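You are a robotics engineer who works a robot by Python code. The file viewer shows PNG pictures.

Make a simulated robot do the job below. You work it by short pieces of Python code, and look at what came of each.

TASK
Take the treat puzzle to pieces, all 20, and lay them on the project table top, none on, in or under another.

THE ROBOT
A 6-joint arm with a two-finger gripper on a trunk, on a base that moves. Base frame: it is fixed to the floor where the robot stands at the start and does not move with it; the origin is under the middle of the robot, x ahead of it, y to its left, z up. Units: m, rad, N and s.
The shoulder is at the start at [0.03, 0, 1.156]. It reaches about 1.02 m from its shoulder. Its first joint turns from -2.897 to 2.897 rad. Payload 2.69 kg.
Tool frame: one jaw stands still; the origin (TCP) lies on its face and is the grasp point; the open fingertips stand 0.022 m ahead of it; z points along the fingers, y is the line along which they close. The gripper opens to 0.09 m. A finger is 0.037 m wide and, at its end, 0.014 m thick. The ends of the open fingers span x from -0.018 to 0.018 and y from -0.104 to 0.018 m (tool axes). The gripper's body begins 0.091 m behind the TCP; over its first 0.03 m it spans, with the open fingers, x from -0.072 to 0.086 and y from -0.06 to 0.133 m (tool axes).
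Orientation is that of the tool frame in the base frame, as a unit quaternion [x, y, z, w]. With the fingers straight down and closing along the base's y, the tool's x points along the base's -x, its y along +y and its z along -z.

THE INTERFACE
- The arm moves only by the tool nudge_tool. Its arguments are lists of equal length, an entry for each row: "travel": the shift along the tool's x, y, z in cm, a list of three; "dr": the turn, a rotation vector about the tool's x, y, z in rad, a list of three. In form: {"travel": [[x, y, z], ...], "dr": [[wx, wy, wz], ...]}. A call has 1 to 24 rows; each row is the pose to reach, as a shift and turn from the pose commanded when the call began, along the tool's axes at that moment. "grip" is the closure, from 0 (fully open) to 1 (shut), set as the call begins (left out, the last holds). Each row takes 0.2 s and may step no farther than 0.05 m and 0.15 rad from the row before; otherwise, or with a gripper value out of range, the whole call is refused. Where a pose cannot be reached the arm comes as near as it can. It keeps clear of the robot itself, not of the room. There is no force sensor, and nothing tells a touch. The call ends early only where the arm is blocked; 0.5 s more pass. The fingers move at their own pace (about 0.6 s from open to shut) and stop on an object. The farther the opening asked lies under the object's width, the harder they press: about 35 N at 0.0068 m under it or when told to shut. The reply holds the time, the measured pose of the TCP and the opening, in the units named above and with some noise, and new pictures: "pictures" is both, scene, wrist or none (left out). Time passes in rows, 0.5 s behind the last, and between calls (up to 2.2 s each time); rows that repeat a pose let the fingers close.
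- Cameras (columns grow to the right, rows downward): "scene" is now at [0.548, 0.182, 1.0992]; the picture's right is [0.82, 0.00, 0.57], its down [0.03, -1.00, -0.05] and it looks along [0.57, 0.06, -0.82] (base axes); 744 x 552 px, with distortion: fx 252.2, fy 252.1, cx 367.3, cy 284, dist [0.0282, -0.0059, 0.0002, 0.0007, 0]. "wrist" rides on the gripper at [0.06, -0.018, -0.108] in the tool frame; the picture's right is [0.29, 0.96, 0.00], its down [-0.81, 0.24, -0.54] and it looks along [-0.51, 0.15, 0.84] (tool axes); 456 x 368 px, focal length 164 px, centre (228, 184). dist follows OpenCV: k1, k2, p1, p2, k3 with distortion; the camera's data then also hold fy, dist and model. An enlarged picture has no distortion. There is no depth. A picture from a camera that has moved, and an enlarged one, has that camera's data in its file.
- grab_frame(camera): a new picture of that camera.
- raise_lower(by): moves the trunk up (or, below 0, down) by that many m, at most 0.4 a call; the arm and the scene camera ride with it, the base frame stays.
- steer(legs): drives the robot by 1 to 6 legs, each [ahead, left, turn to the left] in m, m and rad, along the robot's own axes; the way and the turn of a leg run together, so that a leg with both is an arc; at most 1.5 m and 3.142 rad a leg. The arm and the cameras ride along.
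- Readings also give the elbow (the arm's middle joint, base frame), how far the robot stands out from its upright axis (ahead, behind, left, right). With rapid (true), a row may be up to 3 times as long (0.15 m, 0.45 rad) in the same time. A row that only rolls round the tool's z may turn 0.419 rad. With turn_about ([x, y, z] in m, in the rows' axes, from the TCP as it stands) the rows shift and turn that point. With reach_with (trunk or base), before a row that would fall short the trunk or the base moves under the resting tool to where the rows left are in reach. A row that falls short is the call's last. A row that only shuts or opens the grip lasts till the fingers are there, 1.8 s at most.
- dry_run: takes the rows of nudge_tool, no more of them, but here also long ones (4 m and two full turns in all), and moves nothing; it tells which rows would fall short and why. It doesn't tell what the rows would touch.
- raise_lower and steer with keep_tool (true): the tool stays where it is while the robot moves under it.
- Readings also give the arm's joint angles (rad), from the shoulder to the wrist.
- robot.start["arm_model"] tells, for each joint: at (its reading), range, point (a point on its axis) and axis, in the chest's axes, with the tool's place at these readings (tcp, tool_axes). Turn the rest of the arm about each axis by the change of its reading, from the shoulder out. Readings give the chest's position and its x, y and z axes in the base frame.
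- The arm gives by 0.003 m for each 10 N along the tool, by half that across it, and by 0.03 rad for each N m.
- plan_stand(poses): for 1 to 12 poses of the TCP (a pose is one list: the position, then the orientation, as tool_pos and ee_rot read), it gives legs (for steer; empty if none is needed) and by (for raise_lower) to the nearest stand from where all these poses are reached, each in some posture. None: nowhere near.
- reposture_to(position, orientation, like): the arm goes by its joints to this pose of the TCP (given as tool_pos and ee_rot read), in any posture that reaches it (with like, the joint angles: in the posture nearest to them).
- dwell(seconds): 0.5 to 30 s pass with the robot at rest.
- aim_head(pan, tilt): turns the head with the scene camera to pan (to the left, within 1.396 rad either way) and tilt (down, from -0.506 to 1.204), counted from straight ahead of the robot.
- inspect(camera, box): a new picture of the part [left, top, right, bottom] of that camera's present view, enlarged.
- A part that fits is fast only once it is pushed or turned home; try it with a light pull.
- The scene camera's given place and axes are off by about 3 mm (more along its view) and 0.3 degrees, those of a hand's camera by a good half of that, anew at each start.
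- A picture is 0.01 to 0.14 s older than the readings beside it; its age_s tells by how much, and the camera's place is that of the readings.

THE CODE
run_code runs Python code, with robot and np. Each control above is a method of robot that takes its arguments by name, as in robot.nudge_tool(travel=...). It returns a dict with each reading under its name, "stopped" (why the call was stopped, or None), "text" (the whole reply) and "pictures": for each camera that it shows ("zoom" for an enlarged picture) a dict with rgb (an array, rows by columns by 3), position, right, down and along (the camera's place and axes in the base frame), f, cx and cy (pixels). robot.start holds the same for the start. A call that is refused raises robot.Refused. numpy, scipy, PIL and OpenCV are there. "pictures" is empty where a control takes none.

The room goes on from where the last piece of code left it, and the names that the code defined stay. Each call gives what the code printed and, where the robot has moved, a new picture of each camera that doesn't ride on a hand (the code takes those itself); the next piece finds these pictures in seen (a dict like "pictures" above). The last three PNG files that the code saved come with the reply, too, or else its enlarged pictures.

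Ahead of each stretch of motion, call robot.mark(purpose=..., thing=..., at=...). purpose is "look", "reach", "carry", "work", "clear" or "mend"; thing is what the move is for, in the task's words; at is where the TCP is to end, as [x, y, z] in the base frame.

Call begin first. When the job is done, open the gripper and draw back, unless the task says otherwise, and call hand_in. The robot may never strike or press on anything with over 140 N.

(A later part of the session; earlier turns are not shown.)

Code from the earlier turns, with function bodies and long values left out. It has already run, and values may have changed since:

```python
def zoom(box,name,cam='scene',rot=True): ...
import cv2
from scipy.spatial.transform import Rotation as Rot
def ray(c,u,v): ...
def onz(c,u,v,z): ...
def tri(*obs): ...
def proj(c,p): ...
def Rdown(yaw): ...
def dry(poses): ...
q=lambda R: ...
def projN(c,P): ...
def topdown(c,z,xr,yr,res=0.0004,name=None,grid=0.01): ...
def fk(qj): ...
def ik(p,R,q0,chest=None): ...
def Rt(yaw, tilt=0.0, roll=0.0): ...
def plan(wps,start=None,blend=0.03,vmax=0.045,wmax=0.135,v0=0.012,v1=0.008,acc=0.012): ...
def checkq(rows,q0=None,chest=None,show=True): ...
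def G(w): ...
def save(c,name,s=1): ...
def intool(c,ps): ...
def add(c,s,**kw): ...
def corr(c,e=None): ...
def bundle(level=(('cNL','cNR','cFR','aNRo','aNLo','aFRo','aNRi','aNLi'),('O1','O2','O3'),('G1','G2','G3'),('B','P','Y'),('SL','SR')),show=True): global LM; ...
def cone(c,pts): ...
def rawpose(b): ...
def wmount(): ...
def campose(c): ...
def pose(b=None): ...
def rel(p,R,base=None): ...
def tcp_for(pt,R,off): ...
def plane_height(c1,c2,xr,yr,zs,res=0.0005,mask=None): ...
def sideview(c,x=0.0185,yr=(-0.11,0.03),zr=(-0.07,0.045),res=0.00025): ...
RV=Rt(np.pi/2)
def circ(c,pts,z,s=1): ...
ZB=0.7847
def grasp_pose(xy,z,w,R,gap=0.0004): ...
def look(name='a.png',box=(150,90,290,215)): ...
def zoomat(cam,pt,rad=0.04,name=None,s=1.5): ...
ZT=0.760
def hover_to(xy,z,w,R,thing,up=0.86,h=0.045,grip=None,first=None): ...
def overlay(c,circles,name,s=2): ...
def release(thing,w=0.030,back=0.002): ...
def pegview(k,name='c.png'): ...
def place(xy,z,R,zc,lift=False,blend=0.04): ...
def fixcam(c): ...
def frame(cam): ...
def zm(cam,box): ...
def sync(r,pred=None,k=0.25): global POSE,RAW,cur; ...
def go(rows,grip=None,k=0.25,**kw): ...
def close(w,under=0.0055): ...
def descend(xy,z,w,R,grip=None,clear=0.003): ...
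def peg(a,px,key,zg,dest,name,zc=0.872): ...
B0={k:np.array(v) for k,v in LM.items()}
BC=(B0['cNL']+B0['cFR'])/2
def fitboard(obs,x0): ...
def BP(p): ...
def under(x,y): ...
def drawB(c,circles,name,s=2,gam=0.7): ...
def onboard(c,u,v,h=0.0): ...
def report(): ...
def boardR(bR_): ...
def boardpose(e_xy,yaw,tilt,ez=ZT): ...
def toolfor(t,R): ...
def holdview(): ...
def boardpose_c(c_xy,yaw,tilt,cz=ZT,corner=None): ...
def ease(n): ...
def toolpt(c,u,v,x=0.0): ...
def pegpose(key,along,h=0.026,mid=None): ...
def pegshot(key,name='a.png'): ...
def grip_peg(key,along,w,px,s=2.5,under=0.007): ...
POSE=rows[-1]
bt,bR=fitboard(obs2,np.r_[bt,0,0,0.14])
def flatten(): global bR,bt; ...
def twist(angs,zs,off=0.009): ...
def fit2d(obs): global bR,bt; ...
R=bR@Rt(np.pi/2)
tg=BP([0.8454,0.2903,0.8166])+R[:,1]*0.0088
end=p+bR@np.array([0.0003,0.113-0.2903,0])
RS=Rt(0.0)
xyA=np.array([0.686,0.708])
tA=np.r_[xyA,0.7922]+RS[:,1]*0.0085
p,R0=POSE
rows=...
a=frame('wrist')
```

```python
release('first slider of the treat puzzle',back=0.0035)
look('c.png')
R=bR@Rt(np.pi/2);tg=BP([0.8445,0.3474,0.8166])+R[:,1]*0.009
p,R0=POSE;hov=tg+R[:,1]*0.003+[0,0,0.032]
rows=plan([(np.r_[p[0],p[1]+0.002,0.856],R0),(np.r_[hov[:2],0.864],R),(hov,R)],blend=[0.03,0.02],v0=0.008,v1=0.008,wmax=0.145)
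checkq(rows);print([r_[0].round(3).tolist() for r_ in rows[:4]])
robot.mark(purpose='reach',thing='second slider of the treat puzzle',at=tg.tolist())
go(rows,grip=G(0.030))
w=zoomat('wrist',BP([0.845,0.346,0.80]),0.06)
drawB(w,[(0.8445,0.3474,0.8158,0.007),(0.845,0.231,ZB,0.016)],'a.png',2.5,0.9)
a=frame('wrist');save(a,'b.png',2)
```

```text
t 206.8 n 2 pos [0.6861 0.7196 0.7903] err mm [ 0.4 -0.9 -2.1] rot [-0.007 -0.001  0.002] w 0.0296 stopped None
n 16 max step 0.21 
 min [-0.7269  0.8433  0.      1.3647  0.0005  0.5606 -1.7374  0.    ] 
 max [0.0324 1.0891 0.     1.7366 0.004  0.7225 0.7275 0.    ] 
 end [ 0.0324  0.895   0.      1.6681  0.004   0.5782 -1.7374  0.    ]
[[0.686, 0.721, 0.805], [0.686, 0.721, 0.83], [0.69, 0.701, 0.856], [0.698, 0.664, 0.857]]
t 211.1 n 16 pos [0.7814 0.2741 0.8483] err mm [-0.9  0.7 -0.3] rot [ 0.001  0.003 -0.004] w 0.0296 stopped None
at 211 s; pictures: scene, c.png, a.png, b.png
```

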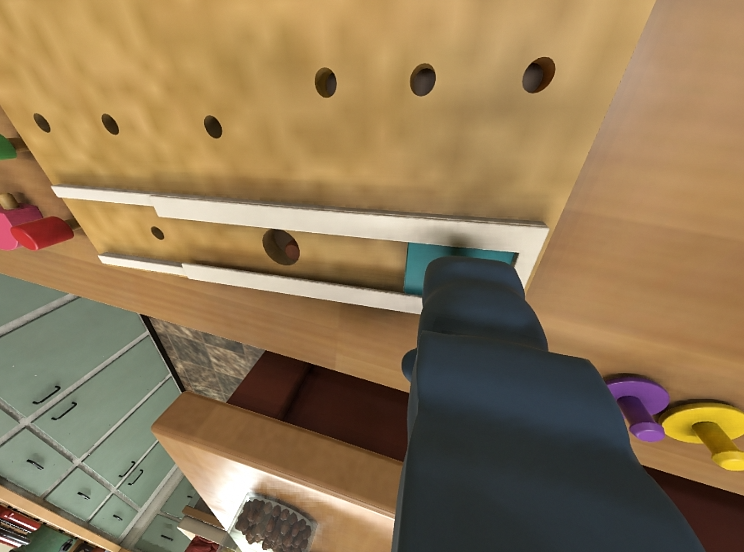

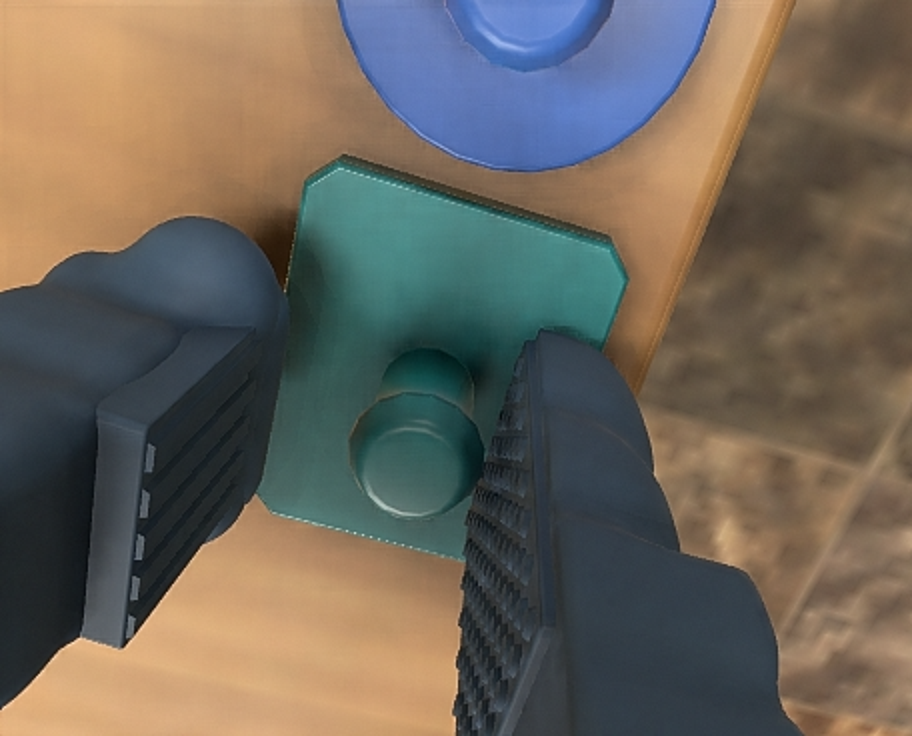

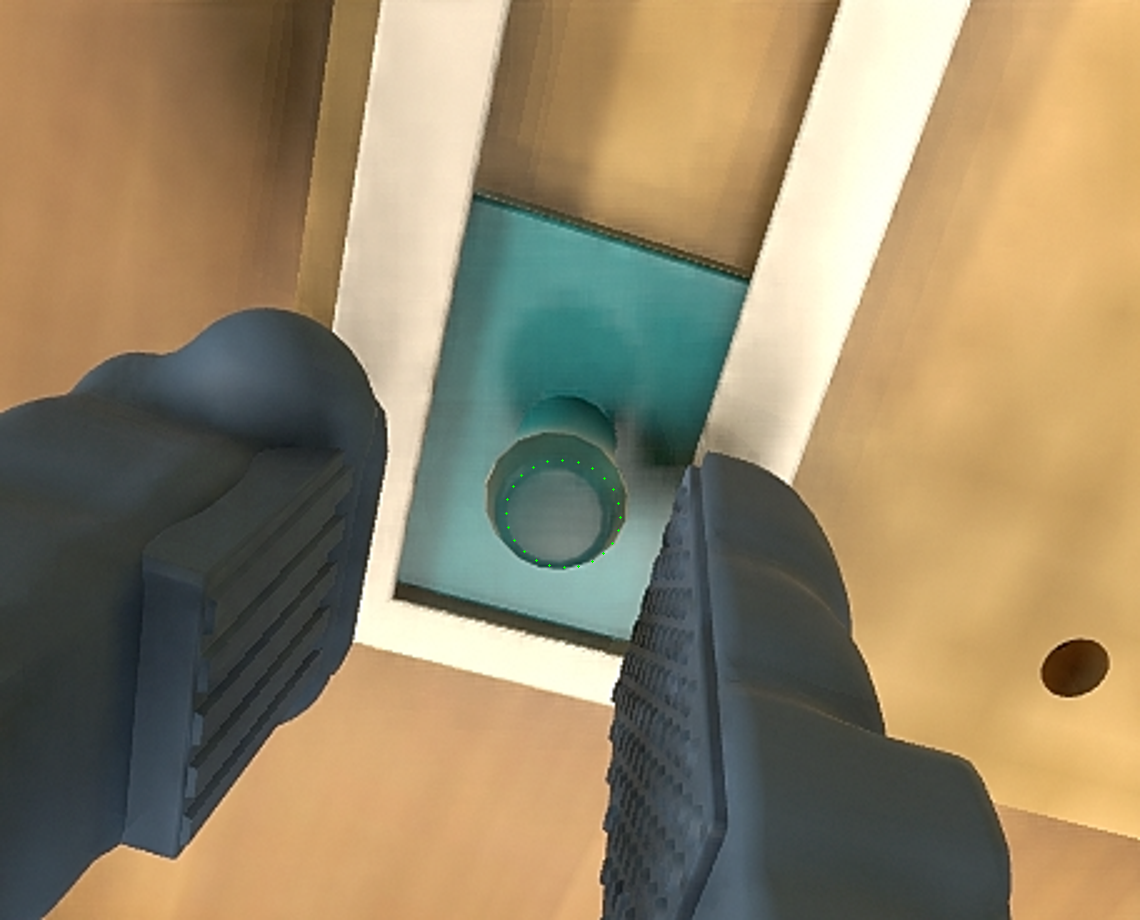

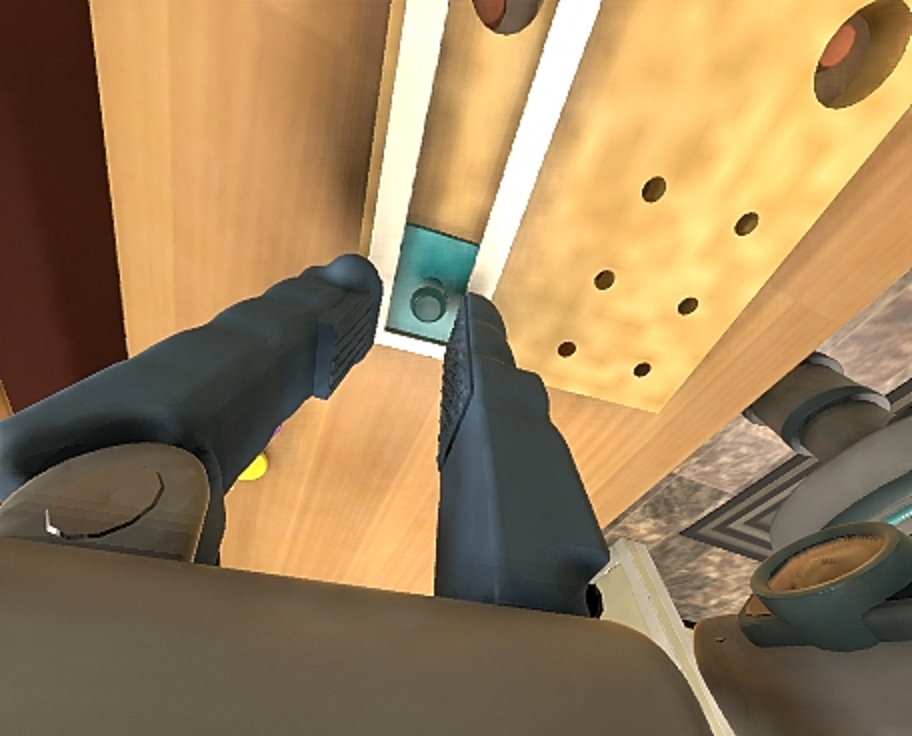

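```python
TH=0.0247;WB=0.2103;INS=0.022;GY=0.018
def Ry(t): return Rot.from_euler('y',t).as_matrix()
RH=np.array([[0,-1,0],[0,0,-1],[1,0,0]],float).T   # columns x,y,z of the tool in the board's axes
def hingeboard(th,xh,yc,dz=0,yaw=0):
    # origin: middle of the bottom far edge. xh = x of that edge while it is the pivot
    R=Ry(th);E1=np.array([0,0,TH]);E2=np.array([-0.009,0,TH+0.0096]);t2=np.pi/2+np.arctan2(0.009,0.0096)
    if th<=np.pi/2: o=np.zeros(3)
    elif th<=t2: o=np.array([TH,0,0])-R@E1
    else: o=np.array([TH,0,0])+Ry(t2)@(E2-E1)-R@E2
    Q=Rot.from_euler('z',yaw).as_matrix()
    return np.array([xh,yc,ZT+dz])+Q@o,Q@R
def hingetool(th,xh,yc,dz=0,yaw=0):
    o,R=hingeboard(th,xh,yc,dz,yaw);return o+R@np.array([-WB+INS,GY,0]),R@RH
def sim(path,chest,q0):
    q=np.array(q0,float);Q=[]
    for p,R in path:
        q,e=ik(p,R,q,chest);Q.append(np.r_[q,e])
    return np.array(Q)
d=np.radians
for bx,by,bz in [(0.177,0.53,1.155),(0.177,0.48,1.155),(0.12,0.53,1.155),(0.177,0.58,1.155),(0.177,0.53,1.25)]:
    ch=np.array([bx,by,bz])
    path=[(np.array([0.6,0.5,0.95]),RV)]+[hingetool(d(t),0.686,0.19) for t in range(90,-1,-10)]+[(hingetool(0,0.686,0.19)[0]-[0.06,0,0],RH)]
    Q=sim(path,ch,[0,0.8,0,1.7,0,0.6,-1.57]);print(ch);print(Q[[1,3,5,7,8,9,10,11]].round(2))
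    path=[hingetool(d(t),0.575,0.50) for t in range(90,151,10)]
    Q=sim(path,ch,[0,0.8,0,1.7,0,0.6,-1.57]);print(Q[[0,3,4,5,6]].round(2))
```

```text
[0.177 0.53  1.155]
[[ 0.59  0.72  0.    1.68  0.    0.74 -2.16  0.  ]
 [ 0.77  0.58  0.    2.07  0.82  0.33 -3.1   0.  ]
 [ 1.    0.67  0.    2.31  1.95  0.62 -4.47  0.  ]
 [ 1.23  0.98  0.    2.31  1.99  1.1  -4.87  0.  ]
 [ 1.32  1.17  0.    2.23  1.9   1.3  -4.97  0.  ]
 [ 1.38  1.36  0.    2.09  1.81  1.46 -5.02  0.  ]
 [ 1.4   1.54  0.    1.92  1.74  1.63 -5.03  0.  ]
 [ 1.58  1.54  0.    1.93  1.56  1.57 -5.04  0.  ]]
[[ 0.03  0.39  0.    2.36 -0.    0.4  -1.6   0.  ]
 [ 0.02  0.81  0.    1.65 -0.01  1.21 -1.58  0.  ]
 [ 0.02  0.99  0.    1.37 -0.01  1.47 -1.58  0.  ]
 [ 0.02  1.21  0.    1.05 -0.01  1.75 -1.58  0.  ]
 [ 0.02  1.49  0.    0.59 -0.02  2.11 -1.59  0.  ]]
[0.177 0.48  1.155]
[[ 0.52  0.67  0.    1.77  0.    0.7  -2.08  0.  ]
 [ 0.68  0.53  0.    2.18  0.96  0.27 -3.17  0.  ]
 [ 0.92  0.64  0.    2.42  2.15  0.65 -4.61  0.  ]
 [ 1.18  0.99  0.    2.43  2.09  1.17 -5.    0.  ]
 [ 1.28  1.2   0.    2.34  1.97  1.36 -5.1   0.  ]
 [ 1.35  1.39  0.    2.2   1.85  1.51 -5.15  0.  ]
 [ 1.37  1.58  0.    2.02  1.75  1.66 -5.16  0.  ]
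 [ 1.59  1.58  0.    2.03  1.56  1.57 -5.18  0.  ]]
[[-0.1   0.39  0.    2.35 -0.    0.4  -1.47  0.  ]
 [-0.06  0.81  0.    1.64  0.03  1.21 -1.53  0.  ]
 [-0.06  1.    0.    1.37  0.04  1.47 -1.53  0.  ]
 [-0.05  1.21  0.    1.05  0.04  1.75 -1.53  0.  ]
 [-0.05  1.5   0.    0.57  0.05  2.11 -1.52  0.  ]]
[0.12  0.53  1.155]
[[ 0.54  0.81  0.    1.48  0.    0.84 -2.11  0.  ]
 [ 0.69  0.64  0.    1.94  0.66  0.36 -2.86  0.  ]
 [ 0.88  0.7   0.    2.21  1.98  0.57 -4.37  0.  ]
 [ 1.09  0.98  0.    2.25  2.1   1.09 -4.8   0.  ]
 [ 1.17  1.16  0.    2.18  2.04  1.31 -4.91  0.  ]
 [ 1.22  1.35  0.    2.06  1.96  1.5  -4.96  0.  ]
 [ 1.23  1.53  0.    1.89  1.9   1.66 -4.98  0.  ]
 [ 1.41  1.54  0.    1.92  1.73  1.62 -5.03  0.  ]]
[[ 0.03  0.47  0.    2.19 -0.    0.48 -1.6   0.  ]
 [ 0.02  0.92  0.    1.41 -0.01  1.33 -1.58  0.  ]
 [ 0.02  1.13  0.    1.08 -0.01  1.63 -1.58  0.  ]
 [ 0.02  1.43  0.    0.57 -0.01  2.01 -1.59  0.  ]
 [ 0.02  1.64  0.    0.2  -0.02  2.24 -1.59  0.03]]
[0.177 0.58  1.155]
[[ 0.66  0.77  0.    1.56  0.    0.8  -2.23  0.  ]
 [ 0.84  0.63  0.    1.96  0.71  0.4  -3.04  0.  ]
 [ 1.06  0.7   0.    2.18  1.76  0.61 -4.32  0.  ]
 [ 1.28  0.98  0.    2.19  1.88  1.06 -4.74  0.  ]
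 [ 1.36  1.16  0.    2.11  1.83  1.25 -4.84  0.  ]
 [ 1.41  1.34  0.    1.98  1.77  1.43 -4.89  0.  ]
 [ 1.42  1.52  0.    1.81  1.72  1.6  -4.9   0.  ]
 [ 1.58  1.52  0.    1.82  1.56  1.57 -4.91  0.  ]]
[[ 0.17  0.39  0.    2.34 -0.    0.4  -1.74  0.  ]
 [ 0.11  0.81  0.    1.64 -0.06  1.21 -1.64  0.  ]
 [ 0.1   1.    0.    1.36 -0.06  1.47 -1.64  0.  ]
 [ 0.09  1.21  0.    1.04 -0.07  1.76 -1.64  0.  ]
 [ 0.08  1.51  0.    0.55 -0.08  2.12 -1.66  0.  ]]
[0.177 0.53  1.25 ]
[[ 0.59  0.89  0.    1.67  0.    0.59 -2.16  0.  ]
 [ 0.77  0.79  0.    2.05  1.4   0.24 -3.69  0.  ]
 [ 1.    0.93  0.    2.23  2.16  0.71 -4.73  0.  ]
 [ 1.23  1.24  0.    2.16  2.03  1.15 -4.97  0.  ]
 [ 1.32  1.41  0.    2.03  1.91  1.31 -5.02  0.  ]
 [ 1.38  1.59  0.    1.86  1.81  1.46 -5.02  0.  ]
 [ 1.4   1.77  0.    1.64  1.74  1.62 -4.98  0.  ]
 [ 1.58  1.77  0.    1.65  1.56  1.57 -5.    0.  ]]
[[ 0.03  0.65  0.    2.34 -0.    0.15 -1.6   0.  ]
 [ 0.02  0.99  0.    1.61 -0.01  1.07 -1.58  0.  ]
 [ 0.02  1.17  0.    1.31 -0.01  1.36 -1.58  0.  ]
 [ 0.02  1.4   0.    0.92 -0.01  1.69 -1.58  0.  ]
 [ 0.02  1.79  0.    0.2  -0.02  2.17 -1.59  0.01]]
at 211 s; pictures: none, as the robot has not moved
```

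```python
k2=onboard(w,555/2.5,517/2.5,0.031);print(k2)
R=bR@Rt(np.pi/2);tg=BP([k2[0],k2[1],0.8164])+R[:,1]*0.0088
go(plan([(tg+R[:,1]*0.002-R[:,2]*0.010,R),(tg,R)],blend=0.005,v1=0.004,acc=0.008),k=0.1)
go([POSE]*2,grip=G(0.017-0.008),k=0.1)
look('a.png')
p,R0=POSE;dA=np.array([0.016,0.062,0])
robot.mark(purpose='work',thing='board of the treat puzzle (drawn by the second slider)',at=(p+dA).tolist())
go(plan([(p+dA,R0,0.012)],v0=0.004,v1=0.005,acc=0.004),k=0.1)
bt=bt+dA*0.95
look('b.png');a=frame('wrist');drawB(a,[(*B0['h'+k],0.005) for k in('G3','O2','G1','O1','O3','G2')]+[(*B0['cNL'],0.001)],'c.png',2,1)
```

```text
[0.8454 0.348  0.8156]
t 212.0 n 3 pos [0.7848 0.2736 0.8167] err mm [-1.5 -0.9  0.3] rot [ 0.002  0.003 -0.002] w 0.0296 stopped None
t 213.7 n 2 pos [0.7857 0.2738 0.816 ] err mm [-0.4 -0.7 -0.4] rot [-0.002  0.005  0.002] w 0.0149 stopped None
t 215.3 n 7 pos [0.8016 0.3326 0.8163] err mm [-0.4 -3.8 -0.1] rot [-0.006  0.01   0.001] w 0.0149 stopped None
at 215 s; pictures: scene, a.png, b.png, c.png
```

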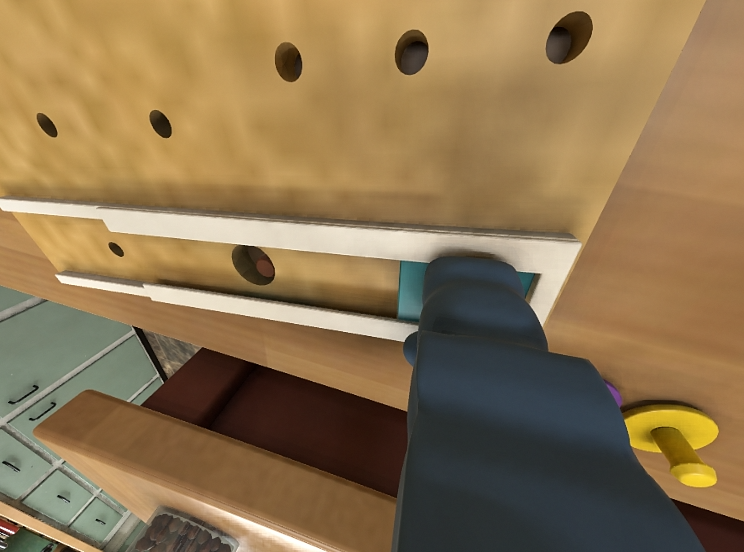

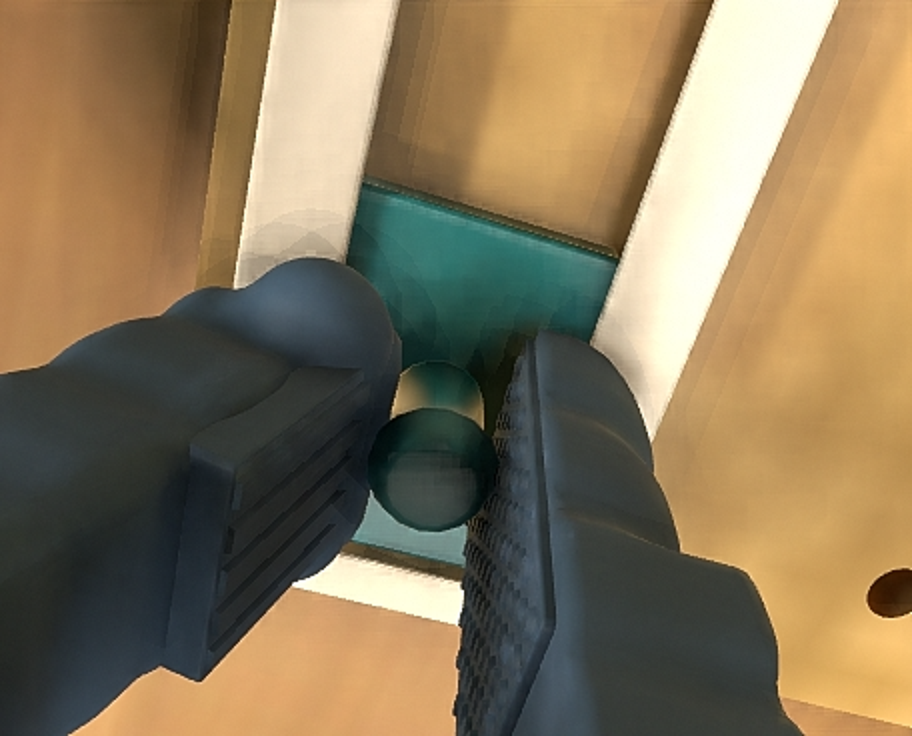

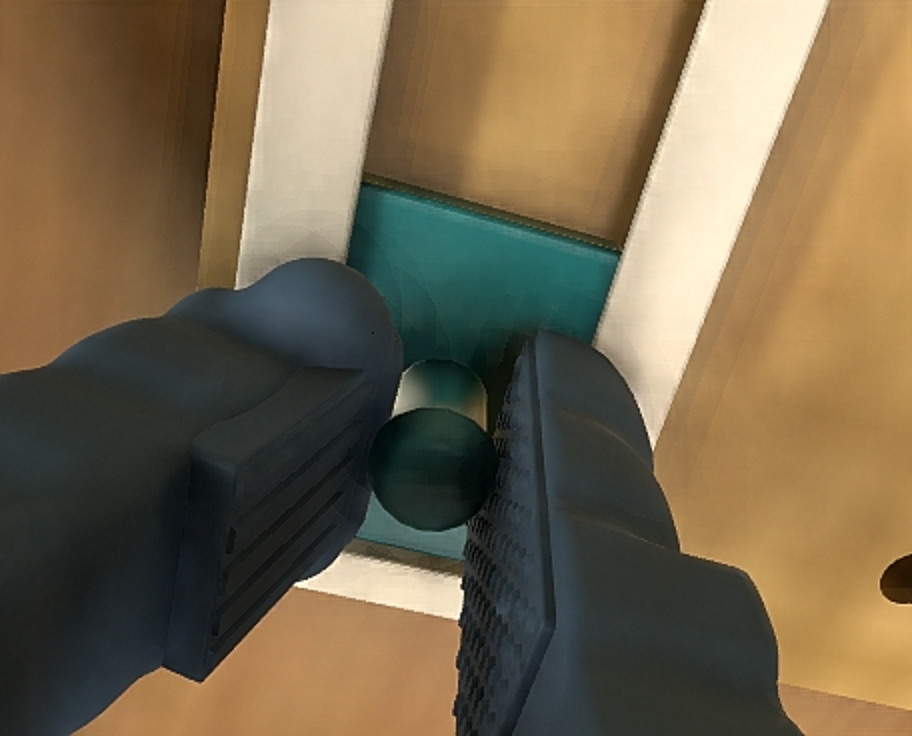

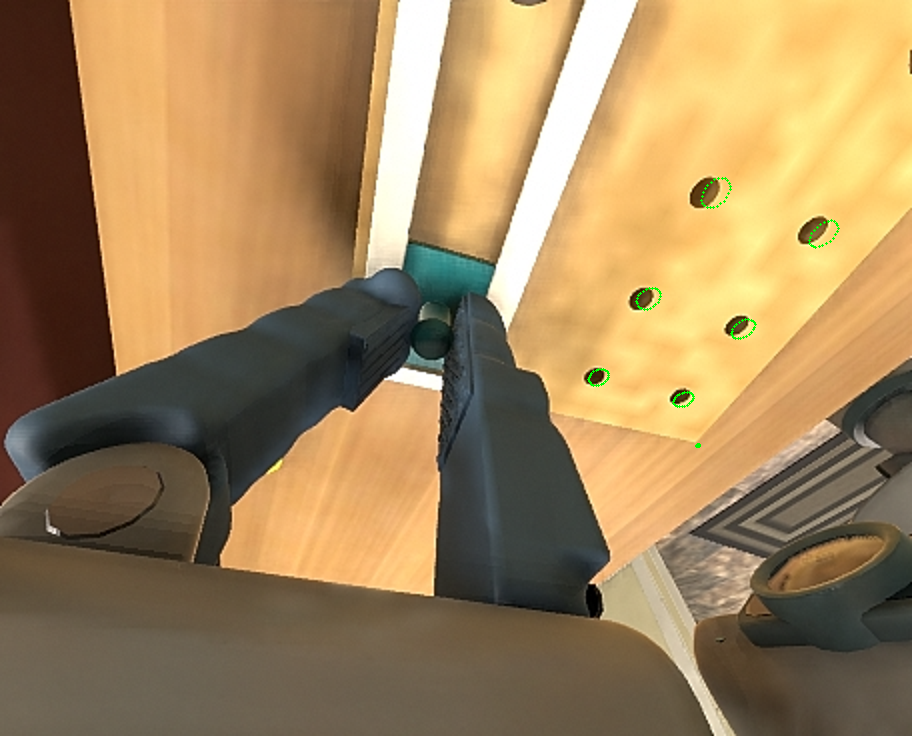

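```python
fit2d([(a,2,'hG3',(705,192)),(a,2,'hO2',(814,230)),(a,2,'hO3',(642,299)),(a,2,'hG1',(737,326)),(a,2,'hG2',(595,376)),(a,2,'hO1',(679,397)),(a,2,'cNL',(697,443))])
p,R0=POSE;kn=bR.T@(p-R0[:,1]*0.0085-bt)+BC;print('knob local',kn)
end=p+bR@np.array([-0.0003,0.206-kn[1]-0.002,0]);R1=Rot.from_euler('z',0.015).as_matrix()@R0
robot.mark(purpose='work',thing='second slider of the treat puzzle',at=end.tolist())
go(plan([(end,R1,0.025)],v0=0.006,v1=0.006,acc=0.008),k=0.1)
a=frame('wrist');drawB(a,[(*B0['h'+k],0.005) for k in('G3','O2','G1','O1','O3','G2','A1','A2')]+[(*B0[k],0.016) for k in('wB','wP','wY')]+[(*B0['cNL'],0.001)],'c.png',2,1)
save(a,'a.png',2);z=zoomat('scene',BP([0.846,0.345,ZB]),0.04,'b.png',1.2)
```

```text
res [[-0.2, -0.1], [0.8, -0.1], [-0.7, -0.4], [0.4, 0.2], [-0.7, 0.7], [0.6, 0.4], [-0.3, 0.2]]
was [0.7624 0.198  0.7846] 7.630301086601755 now [0.7676 0.2001] 8.965032152904232
knob local [0.8435 0.3476 0.8164]
t 217.3 n 8 pos [0.8237 0.1972 0.8173] err mm [-0.3  3.1  0.9] rot [ 0.     0.007 -0.008] w 0.0144 stopped None
at 217 s; pictures: scene, c.png, a.png, b.png
```

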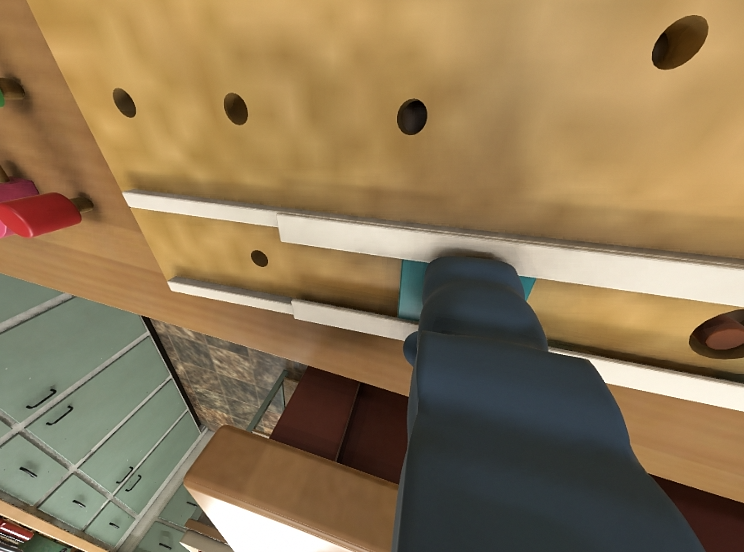

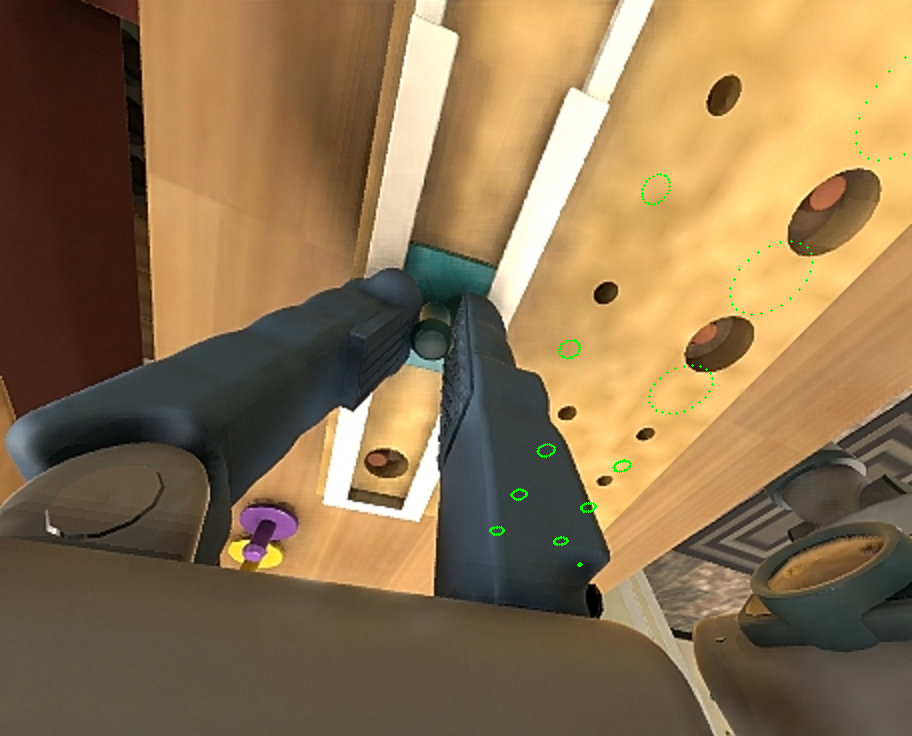

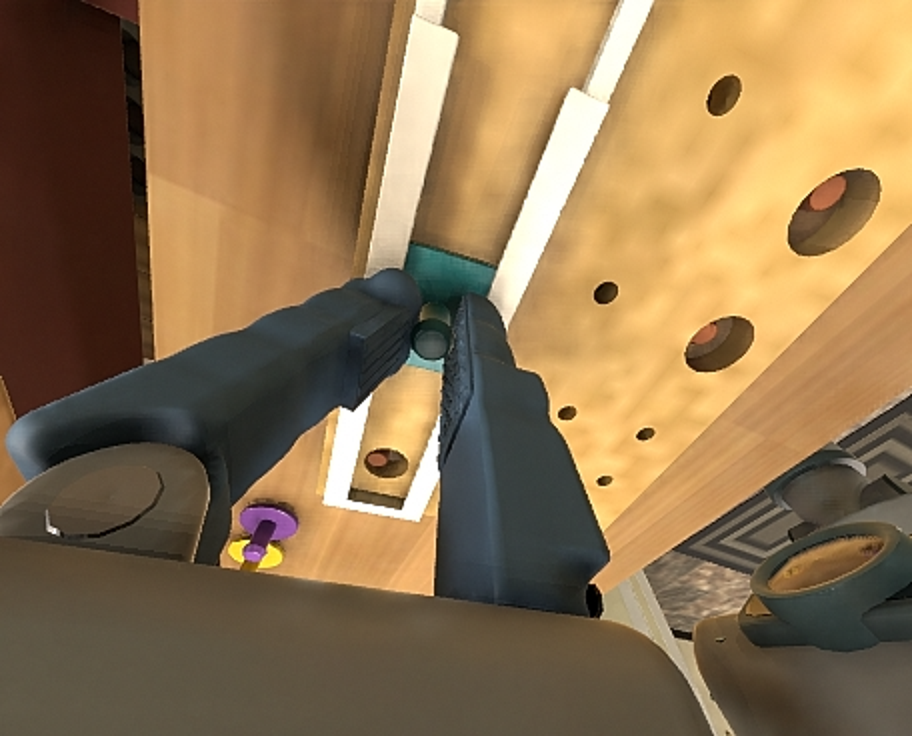

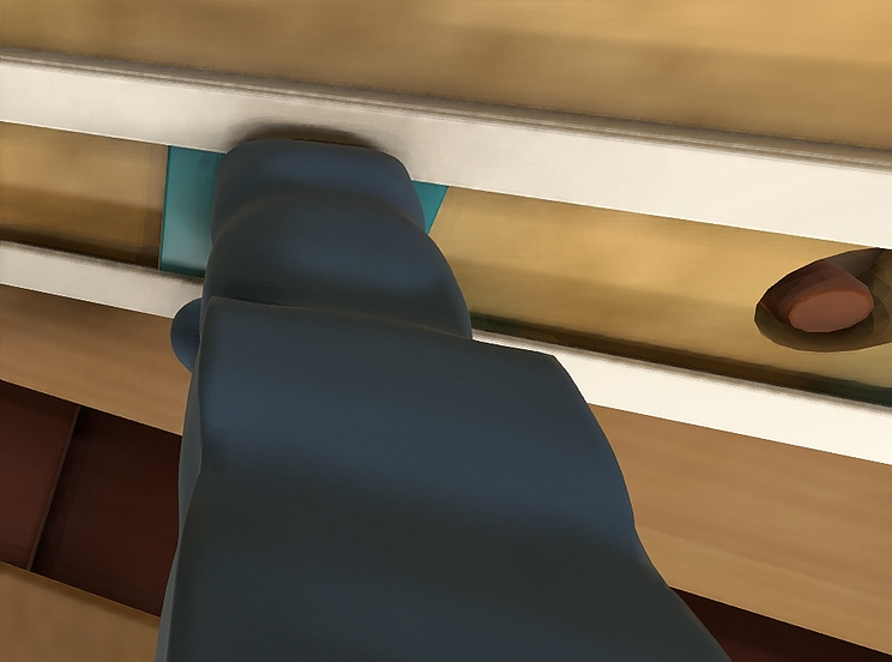

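```python
fit2d([(a,2,'hA1',(724,95)),(a,2,'hA2',(605,293)),(a,2,'hG3',(567,412)),(a,2,'hO2',(645,433)),(a,2,'hG1',(604,480)),(a,2,'wP',(834,212)),(a,2,'wY',(719,343))])
p,R0=POSE;kn=bR.T@(p-R0[:,1]*0.0085-bt)+BC;print('knob local',kn,'tool yaw-90',np.degrees(np.arctan2(-R0[0,1],R0[1,1]))-90);report()
look('a.png')
print('well',onboard(a,386/2,462/2,0))
```

```text
res [[-0.3, -1.8], [-0.1, -1.0], [-0.0, 0.4], [0.6, 0.4], [0.5, 0.4], [-0.1, 0.9], [-0.0, 1.6]]
was [0.7676 0.2001 0.7846] 8.965032152904232 now [0.7714 0.169 ] 6.638304945312102
knob local [0.8436 0.2384 0.8164] tool yaw-90 8.449989699106666
[0.7714 0.169  0.7846] n [0. 0. 1.] tilt deg 0.0 yaw 6.638304945312102
cNL [0.6464 0.3249 0.7846] bottom [0.6464 0.3249 0.7601]
cNR [ 0.6878 -0.0127  0.7846] bottom [ 0.6878 -0.0127  0.7601]
cFL [0.8549 0.3507 0.7847] bottom [0.8549 0.3507 0.7602]
cFR [0.8963 0.0131 0.7846] bottom [0.8963 0.0131 0.7601]
well [0.8449 0.3445 0.7846]
at 217 s; pictures: a.png
```

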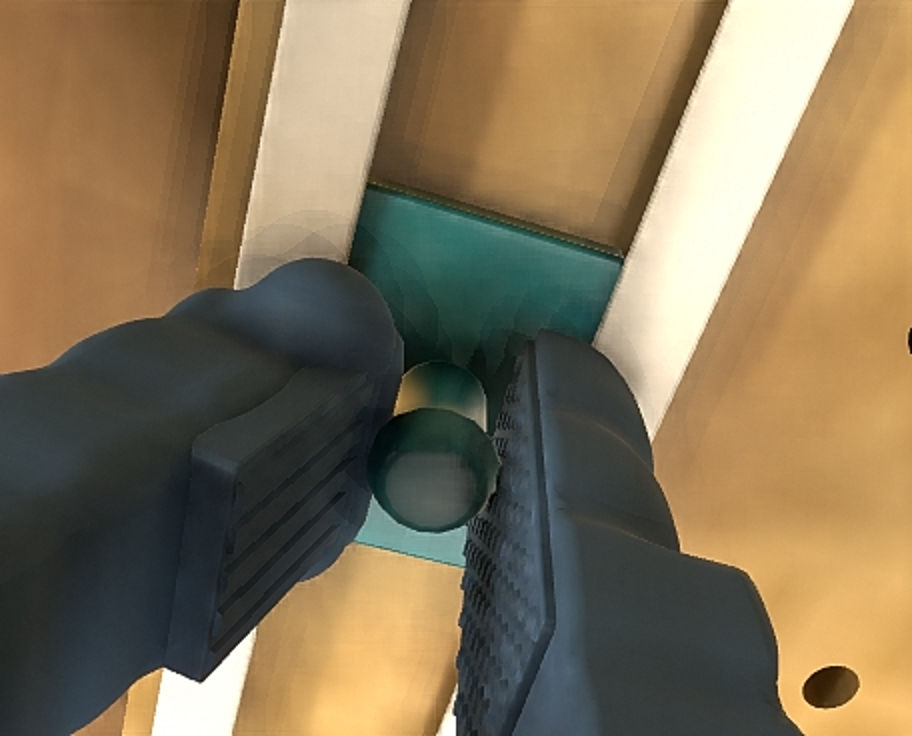

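```python
def autoedge(c,A,B,h,half=0.003,n=25,sign=0):
    # strongest edge near the board-frame segment A-B at height h; returns board-frame points
    g=cv2.GaussianBlur(c['rgb'].astype(np.float32)[...,2],(0,0),0.8);A=np.array(A);B=np.array(B);dv=(B-A)/np.linalg.norm(B-A);nv=np.array([-dv[1],dv[0]]);out=[]
    ss=np.linspace(-half,half,61)
    for t in np.linspace(0,1,n):
        P=np.array([BP(np.r_[A+t*(B-A)+s*nv,ZB+h]) for s in ss]);uv=(projN(corr(c),P)-0.5).astype(np.float32)
        if uv.min()<1 or uv[:,0].max()>g.shape[1]-2 or uv[:,1].max()>g.shape[0]-2: continue
        v=cv2.remap(g,uv[None,:,0],uv[None,:,1],cv2.INTER_CUBIC)[0];dg=np.gradient(cv2.GaussianBlur(v[None],(0,0),2)[0])
        dg=np.abs(dg) if sign==0 else sign*dg
        out.append(A+t*(B-A)+ss[np.argmax(dg)]*nv)
    return np.array(out)
def lipfit(c,ranges):
    res=[]
    for x0,y0,y1 in ranges:
        E=autoedge(c,(x0,y0),(x0,y1),0.0096);k=np.polyfit(E[:,1],E[:,0],1);print(x0,'mean x',E[:,0].mean().round(4),'slope deg',np.degrees(k[0]).round(2),'sd mm',(np.std(E[:,0]-np.polyval(k,E[:,1]))*1000).round(2));res.append(E)
    return res
z1=zm('wrist',(150,0,350,160));z2=zm('wrist',(150,190,240,263))
E=lipfit(z1,[(0.8277,0.155,0.205),(0.8633,0.155,0.205),(0.8132,0.155,0.22)])
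E2=lipfit(z2,[(0.8633,0.31,0.37),(0.8277,0.34,0.37)])
save(z1,'a.png',2)
```

```text
0.8277 mean x 0.8273 slope deg -0.33 sd mm 0.04
0.8633 mean x 0.8631 slope deg -0.21 sd mm 0.06
0.8132 mean x 0.8132 slope deg -0.3 sd mm 0.05
0.8633 mean x 0.8622 slope deg -0.37 sd mm 0.04
0.8277 mean x 0.8265 slope deg -0.3 sd mm 0.03
at 217 s; pictures: a.png
```

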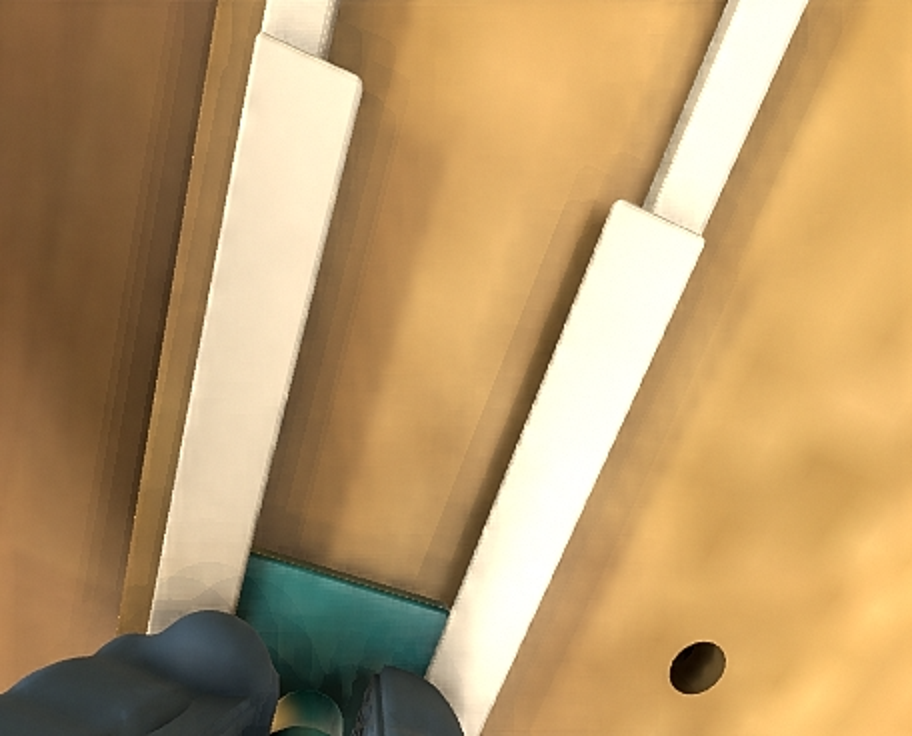

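```python
A_=onboard(z1,253/2,554/2,0.005);B_=onboard(z1,449/2,609/2,0.005);print('plate edge',A_,B_,np.degrees(np.arctan2(A_[1]-B_[1],A_[0]-B_[0])))
yaw=np.radians(6.8);bR=Rot.from_euler('z',yaw).as_matrix()
p,R0=POSE;R1=Rt(np.pi/2+np.radians(7.2))
mid=p+bR@np.array([0.0008,0.001,0.0002]);end=mid+bR@np.array([0,-0.038,0])
rows=[(mid,R1)]+plan([(end,R1,0.012)],start=(mid,R1),v0=0.004,v1=0.005,acc=0.004)
go(rows,k=0.1)
a=frame('wrist');drawB(a,[(*B0['h'+k],0.005) for k in('G3','O2','G1','O1','O3','G2','A1','A2')]+[(*B0[k],0.016) for k in('wB','wP','wY')]+[(*B0['cNL'],0.001)],'c.png',2,1)
look('a.png')
```

```text
plate edge [0.8625 0.2117 0.7896] [0.8267 0.2096 0.7896] 3.3244824798885952
t 218.9 n 6 pos [0.8297 0.1597 0.8166] err mm [ 0.5  1.9 -0. ] rot [ 0.001  0.007 -0.005] w 0.0144 stopped None
at 219 s; pictures: scene, c.png, a.png
```

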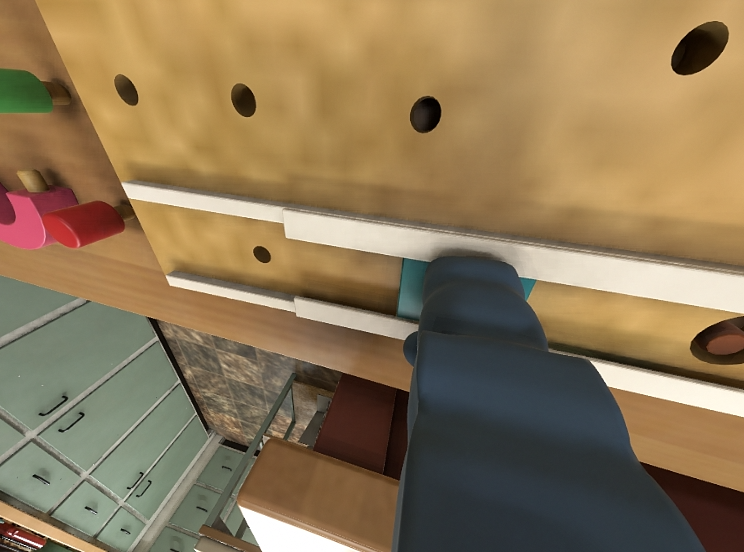

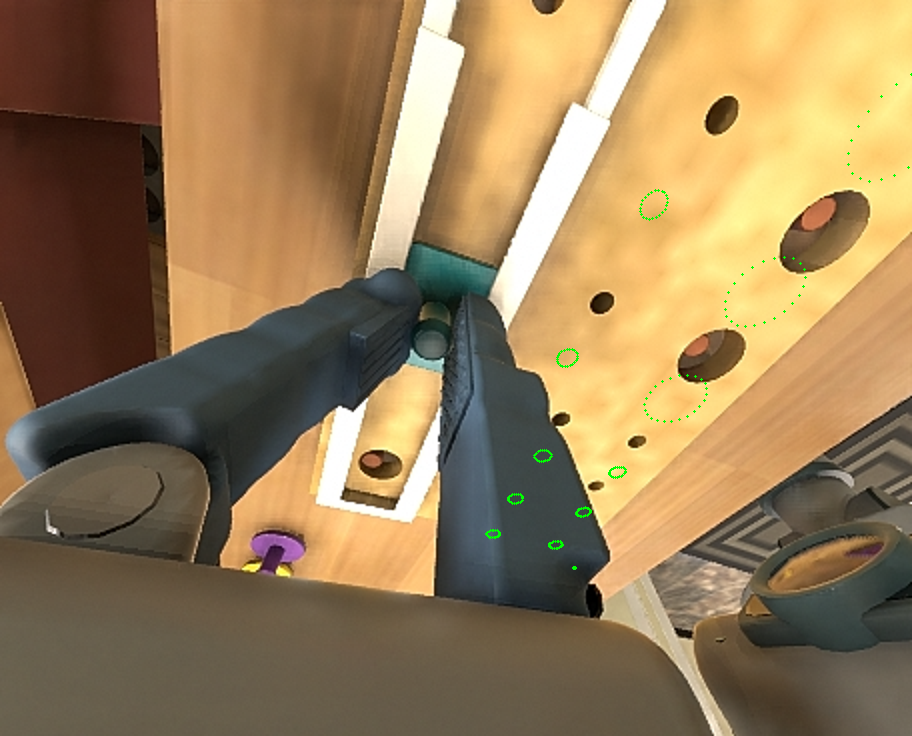

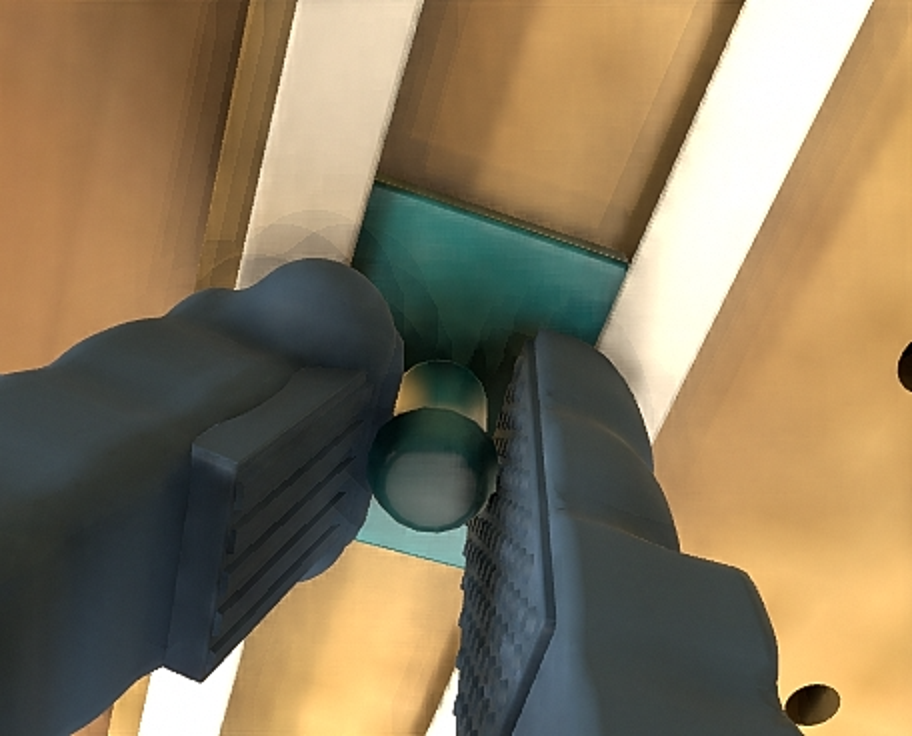

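```python
fit2d([(a,2,'hA1',(721,115)),(a,2,'hA2',(602,302)),(a,2,'hO2',(637,441)),(a,2,'wP',(824,231)),(a,2,'wY',(711,355)),(a,2,(0.845,0.3445,ZB),(381,464))])
def slider_state(show=True):
    global bR,bt
    z1=zm('wrist',(150,0,350,160));p,R0=POSE;kn=bR.T@(p-R0[:,1]*0.0085-bt)+BC
    y0=max(0.153,kn[1]-0.085);y1=kn[1]-0.035
    if y1-y0>0.012:
        E=lipfit(z1,[(0.8277,y0,y1),(0.8633,y0,y1)]);k=np.mean([np.polyfit(e[:,1],e[:,0],1)[0] for e in E]);xc=np.mean([e[:,0].mean() for e in E])+k*(kn[1]-(y0+y1)/2)
    else:
        z2=zm('wrist',(150,170,260,263));y0=kn[1]+0.06;y1=kn[1]+0.12
        E=lipfit(z2,[(0.8633,y0,y1)]);k=np.polyfit(E[0][:,1],E[0][:,0],1)[0];xc=E[0][:,0].mean()-0.0178+k*(kn[1]-(y0+y1)/2)
    P=autoedge(z1,(0.831,kn[1]-0.0275),(0.860,kn[1]-0.0275),0.005,half=0.004);kp=np.polyfit(P[:,0],P[:,1],1)
    print('knob',kn,'track centre x',round(xc,4),'track yaw',np.degrees(np.arctan2(bR[1,0],bR[0,0])-k).round(2),'plate skew to track',np.degrees(kp[0]+k).round(2),'sd',(np.std(P[:,1]-np.polyval(kp,P[:,0]))*1000).round(2),'edge y',P[:,1].mean().round(4),'tool',(np.degrees(np.arctan2(-R0[0,1],R0[1,1]))-90).round(2))
    if show: save(z1,'a.png',2)
    return z1
z1=slider_state();report()
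print(onboard(look('b.png'),433/2,478/2,0.031))
```

```text
res [[-0.3, -1.3], [-0.4, -0.2], [0.8, 0.1], [0.1, 1.0], [0.0, 1.3], [0.2, -0.1]]
was [0.7714 0.169  0.7846] 6.8 now [0.7749 0.1378] 3.9063375795243966
0.8277 mean x 0.8275 slope deg -0.22 sd mm 0.05
0.8633 mean x 0.8634 slope deg -0.13 sd mm 0.03
knob [0.844  0.2358 0.8167] track centre x 0.8452 track yaw 4.08 plate skew to track 1.96 sd 0.06 edge y 0.2082 tool 7.17
[0.7749 0.1378 0.7846] n [0. 0. 1.] tilt deg 0.0 yaw 3.9063375795243966
cNL [0.6575 0.2995 0.7846] bottom [0.6575 0.2995 0.7601]
cNR [ 0.6827 -0.0397  0.7846] bottom [ 0.6827 -0.0397  0.7601]
cFL [0.867  0.3154 0.7847] bottom [0.867  0.3154 0.7602]
cFR [ 0.8922 -0.0239  0.7846] bottom [ 0.8922 -0.0239  0.7601]
[0.845  0.2349 0.8156]
at 219 s; pictures: a.png, b.png
```

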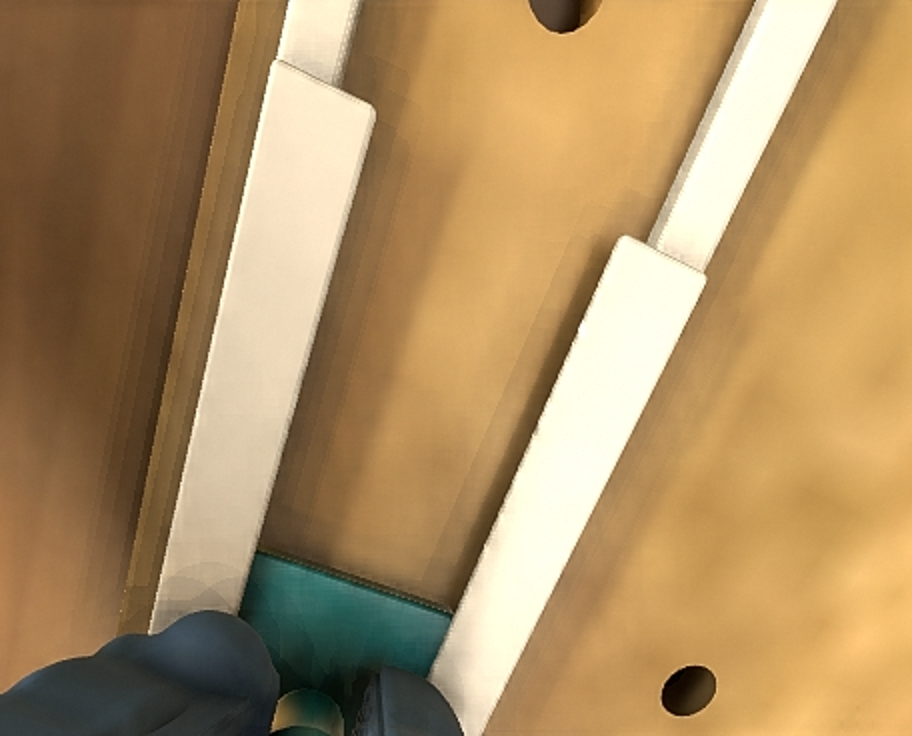

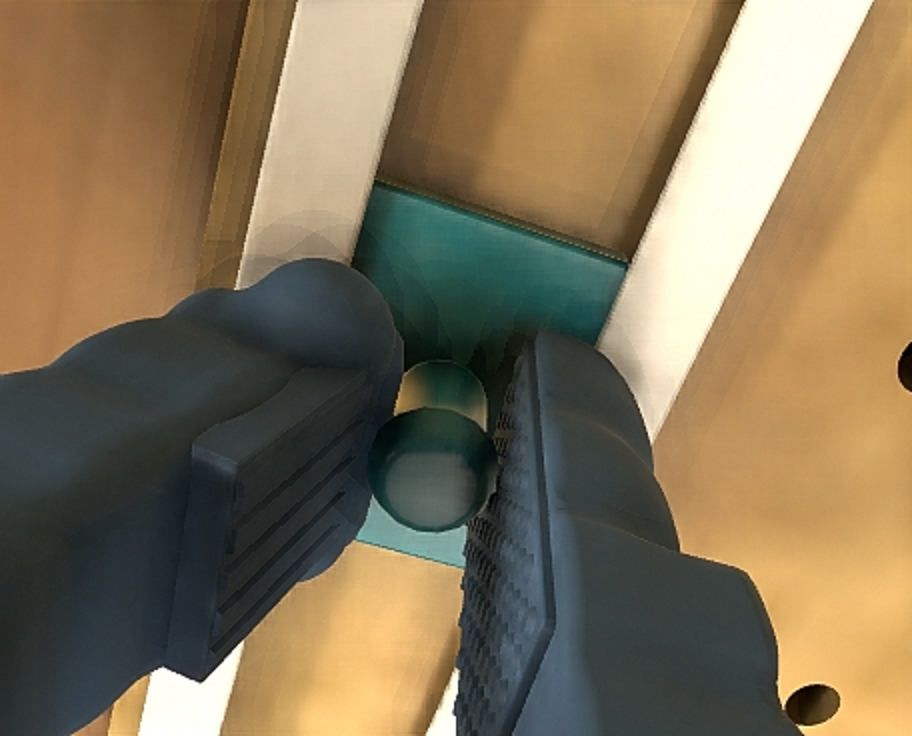

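```python
bR=Rot.from_euler('z',np.radians(4.0)).as_matrix()
p,R0=POSE;rows=twist([-0.025,-0.044],[0,0],off=0.0085);rows=[(q+bR@np.array([0.0002,0.0012*(i+1),0]),R_) for i,(q,R_) in enumerate(rows)]
robot.mark(purpose='mend',thing='second slider of the treat puzzle (wedged in its track)',at=rows[-1][0].tolist())
go(rows,k=0.1)
a=frame('wrist');drawB(a,[(*B0['h'+k],0.005) for k in('G3','O2','G1','O1','O3','G2','A1','A2')]+[(*B0[k],0.016) for k in('wB','wP','wY')]+[(*B0['cNL'],0.001)],'c.png',2,1)
z1=slider_state()
```

```text
t 219.7 n 2 pos [0.8295 0.1595 0.8169] err mm [ 0.2 -1.2  0.2] rot [0.002 0.01  0.011] w 0.0144 stopped None
0.8277 mean x 0.8266 slope deg 1.09 sd mm 0.21
0.8633 mean x 0.8625 slope deg 0.8 sd mm 0.15
knob [0.8443 0.238  0.8167] track centre x 0.8455 track yaw 3.06 plate skew to track 0.64 sd 0.05 edge y 0.2109 tool 4.72
at 220 s; pictures: scene, c.png, a.png
```

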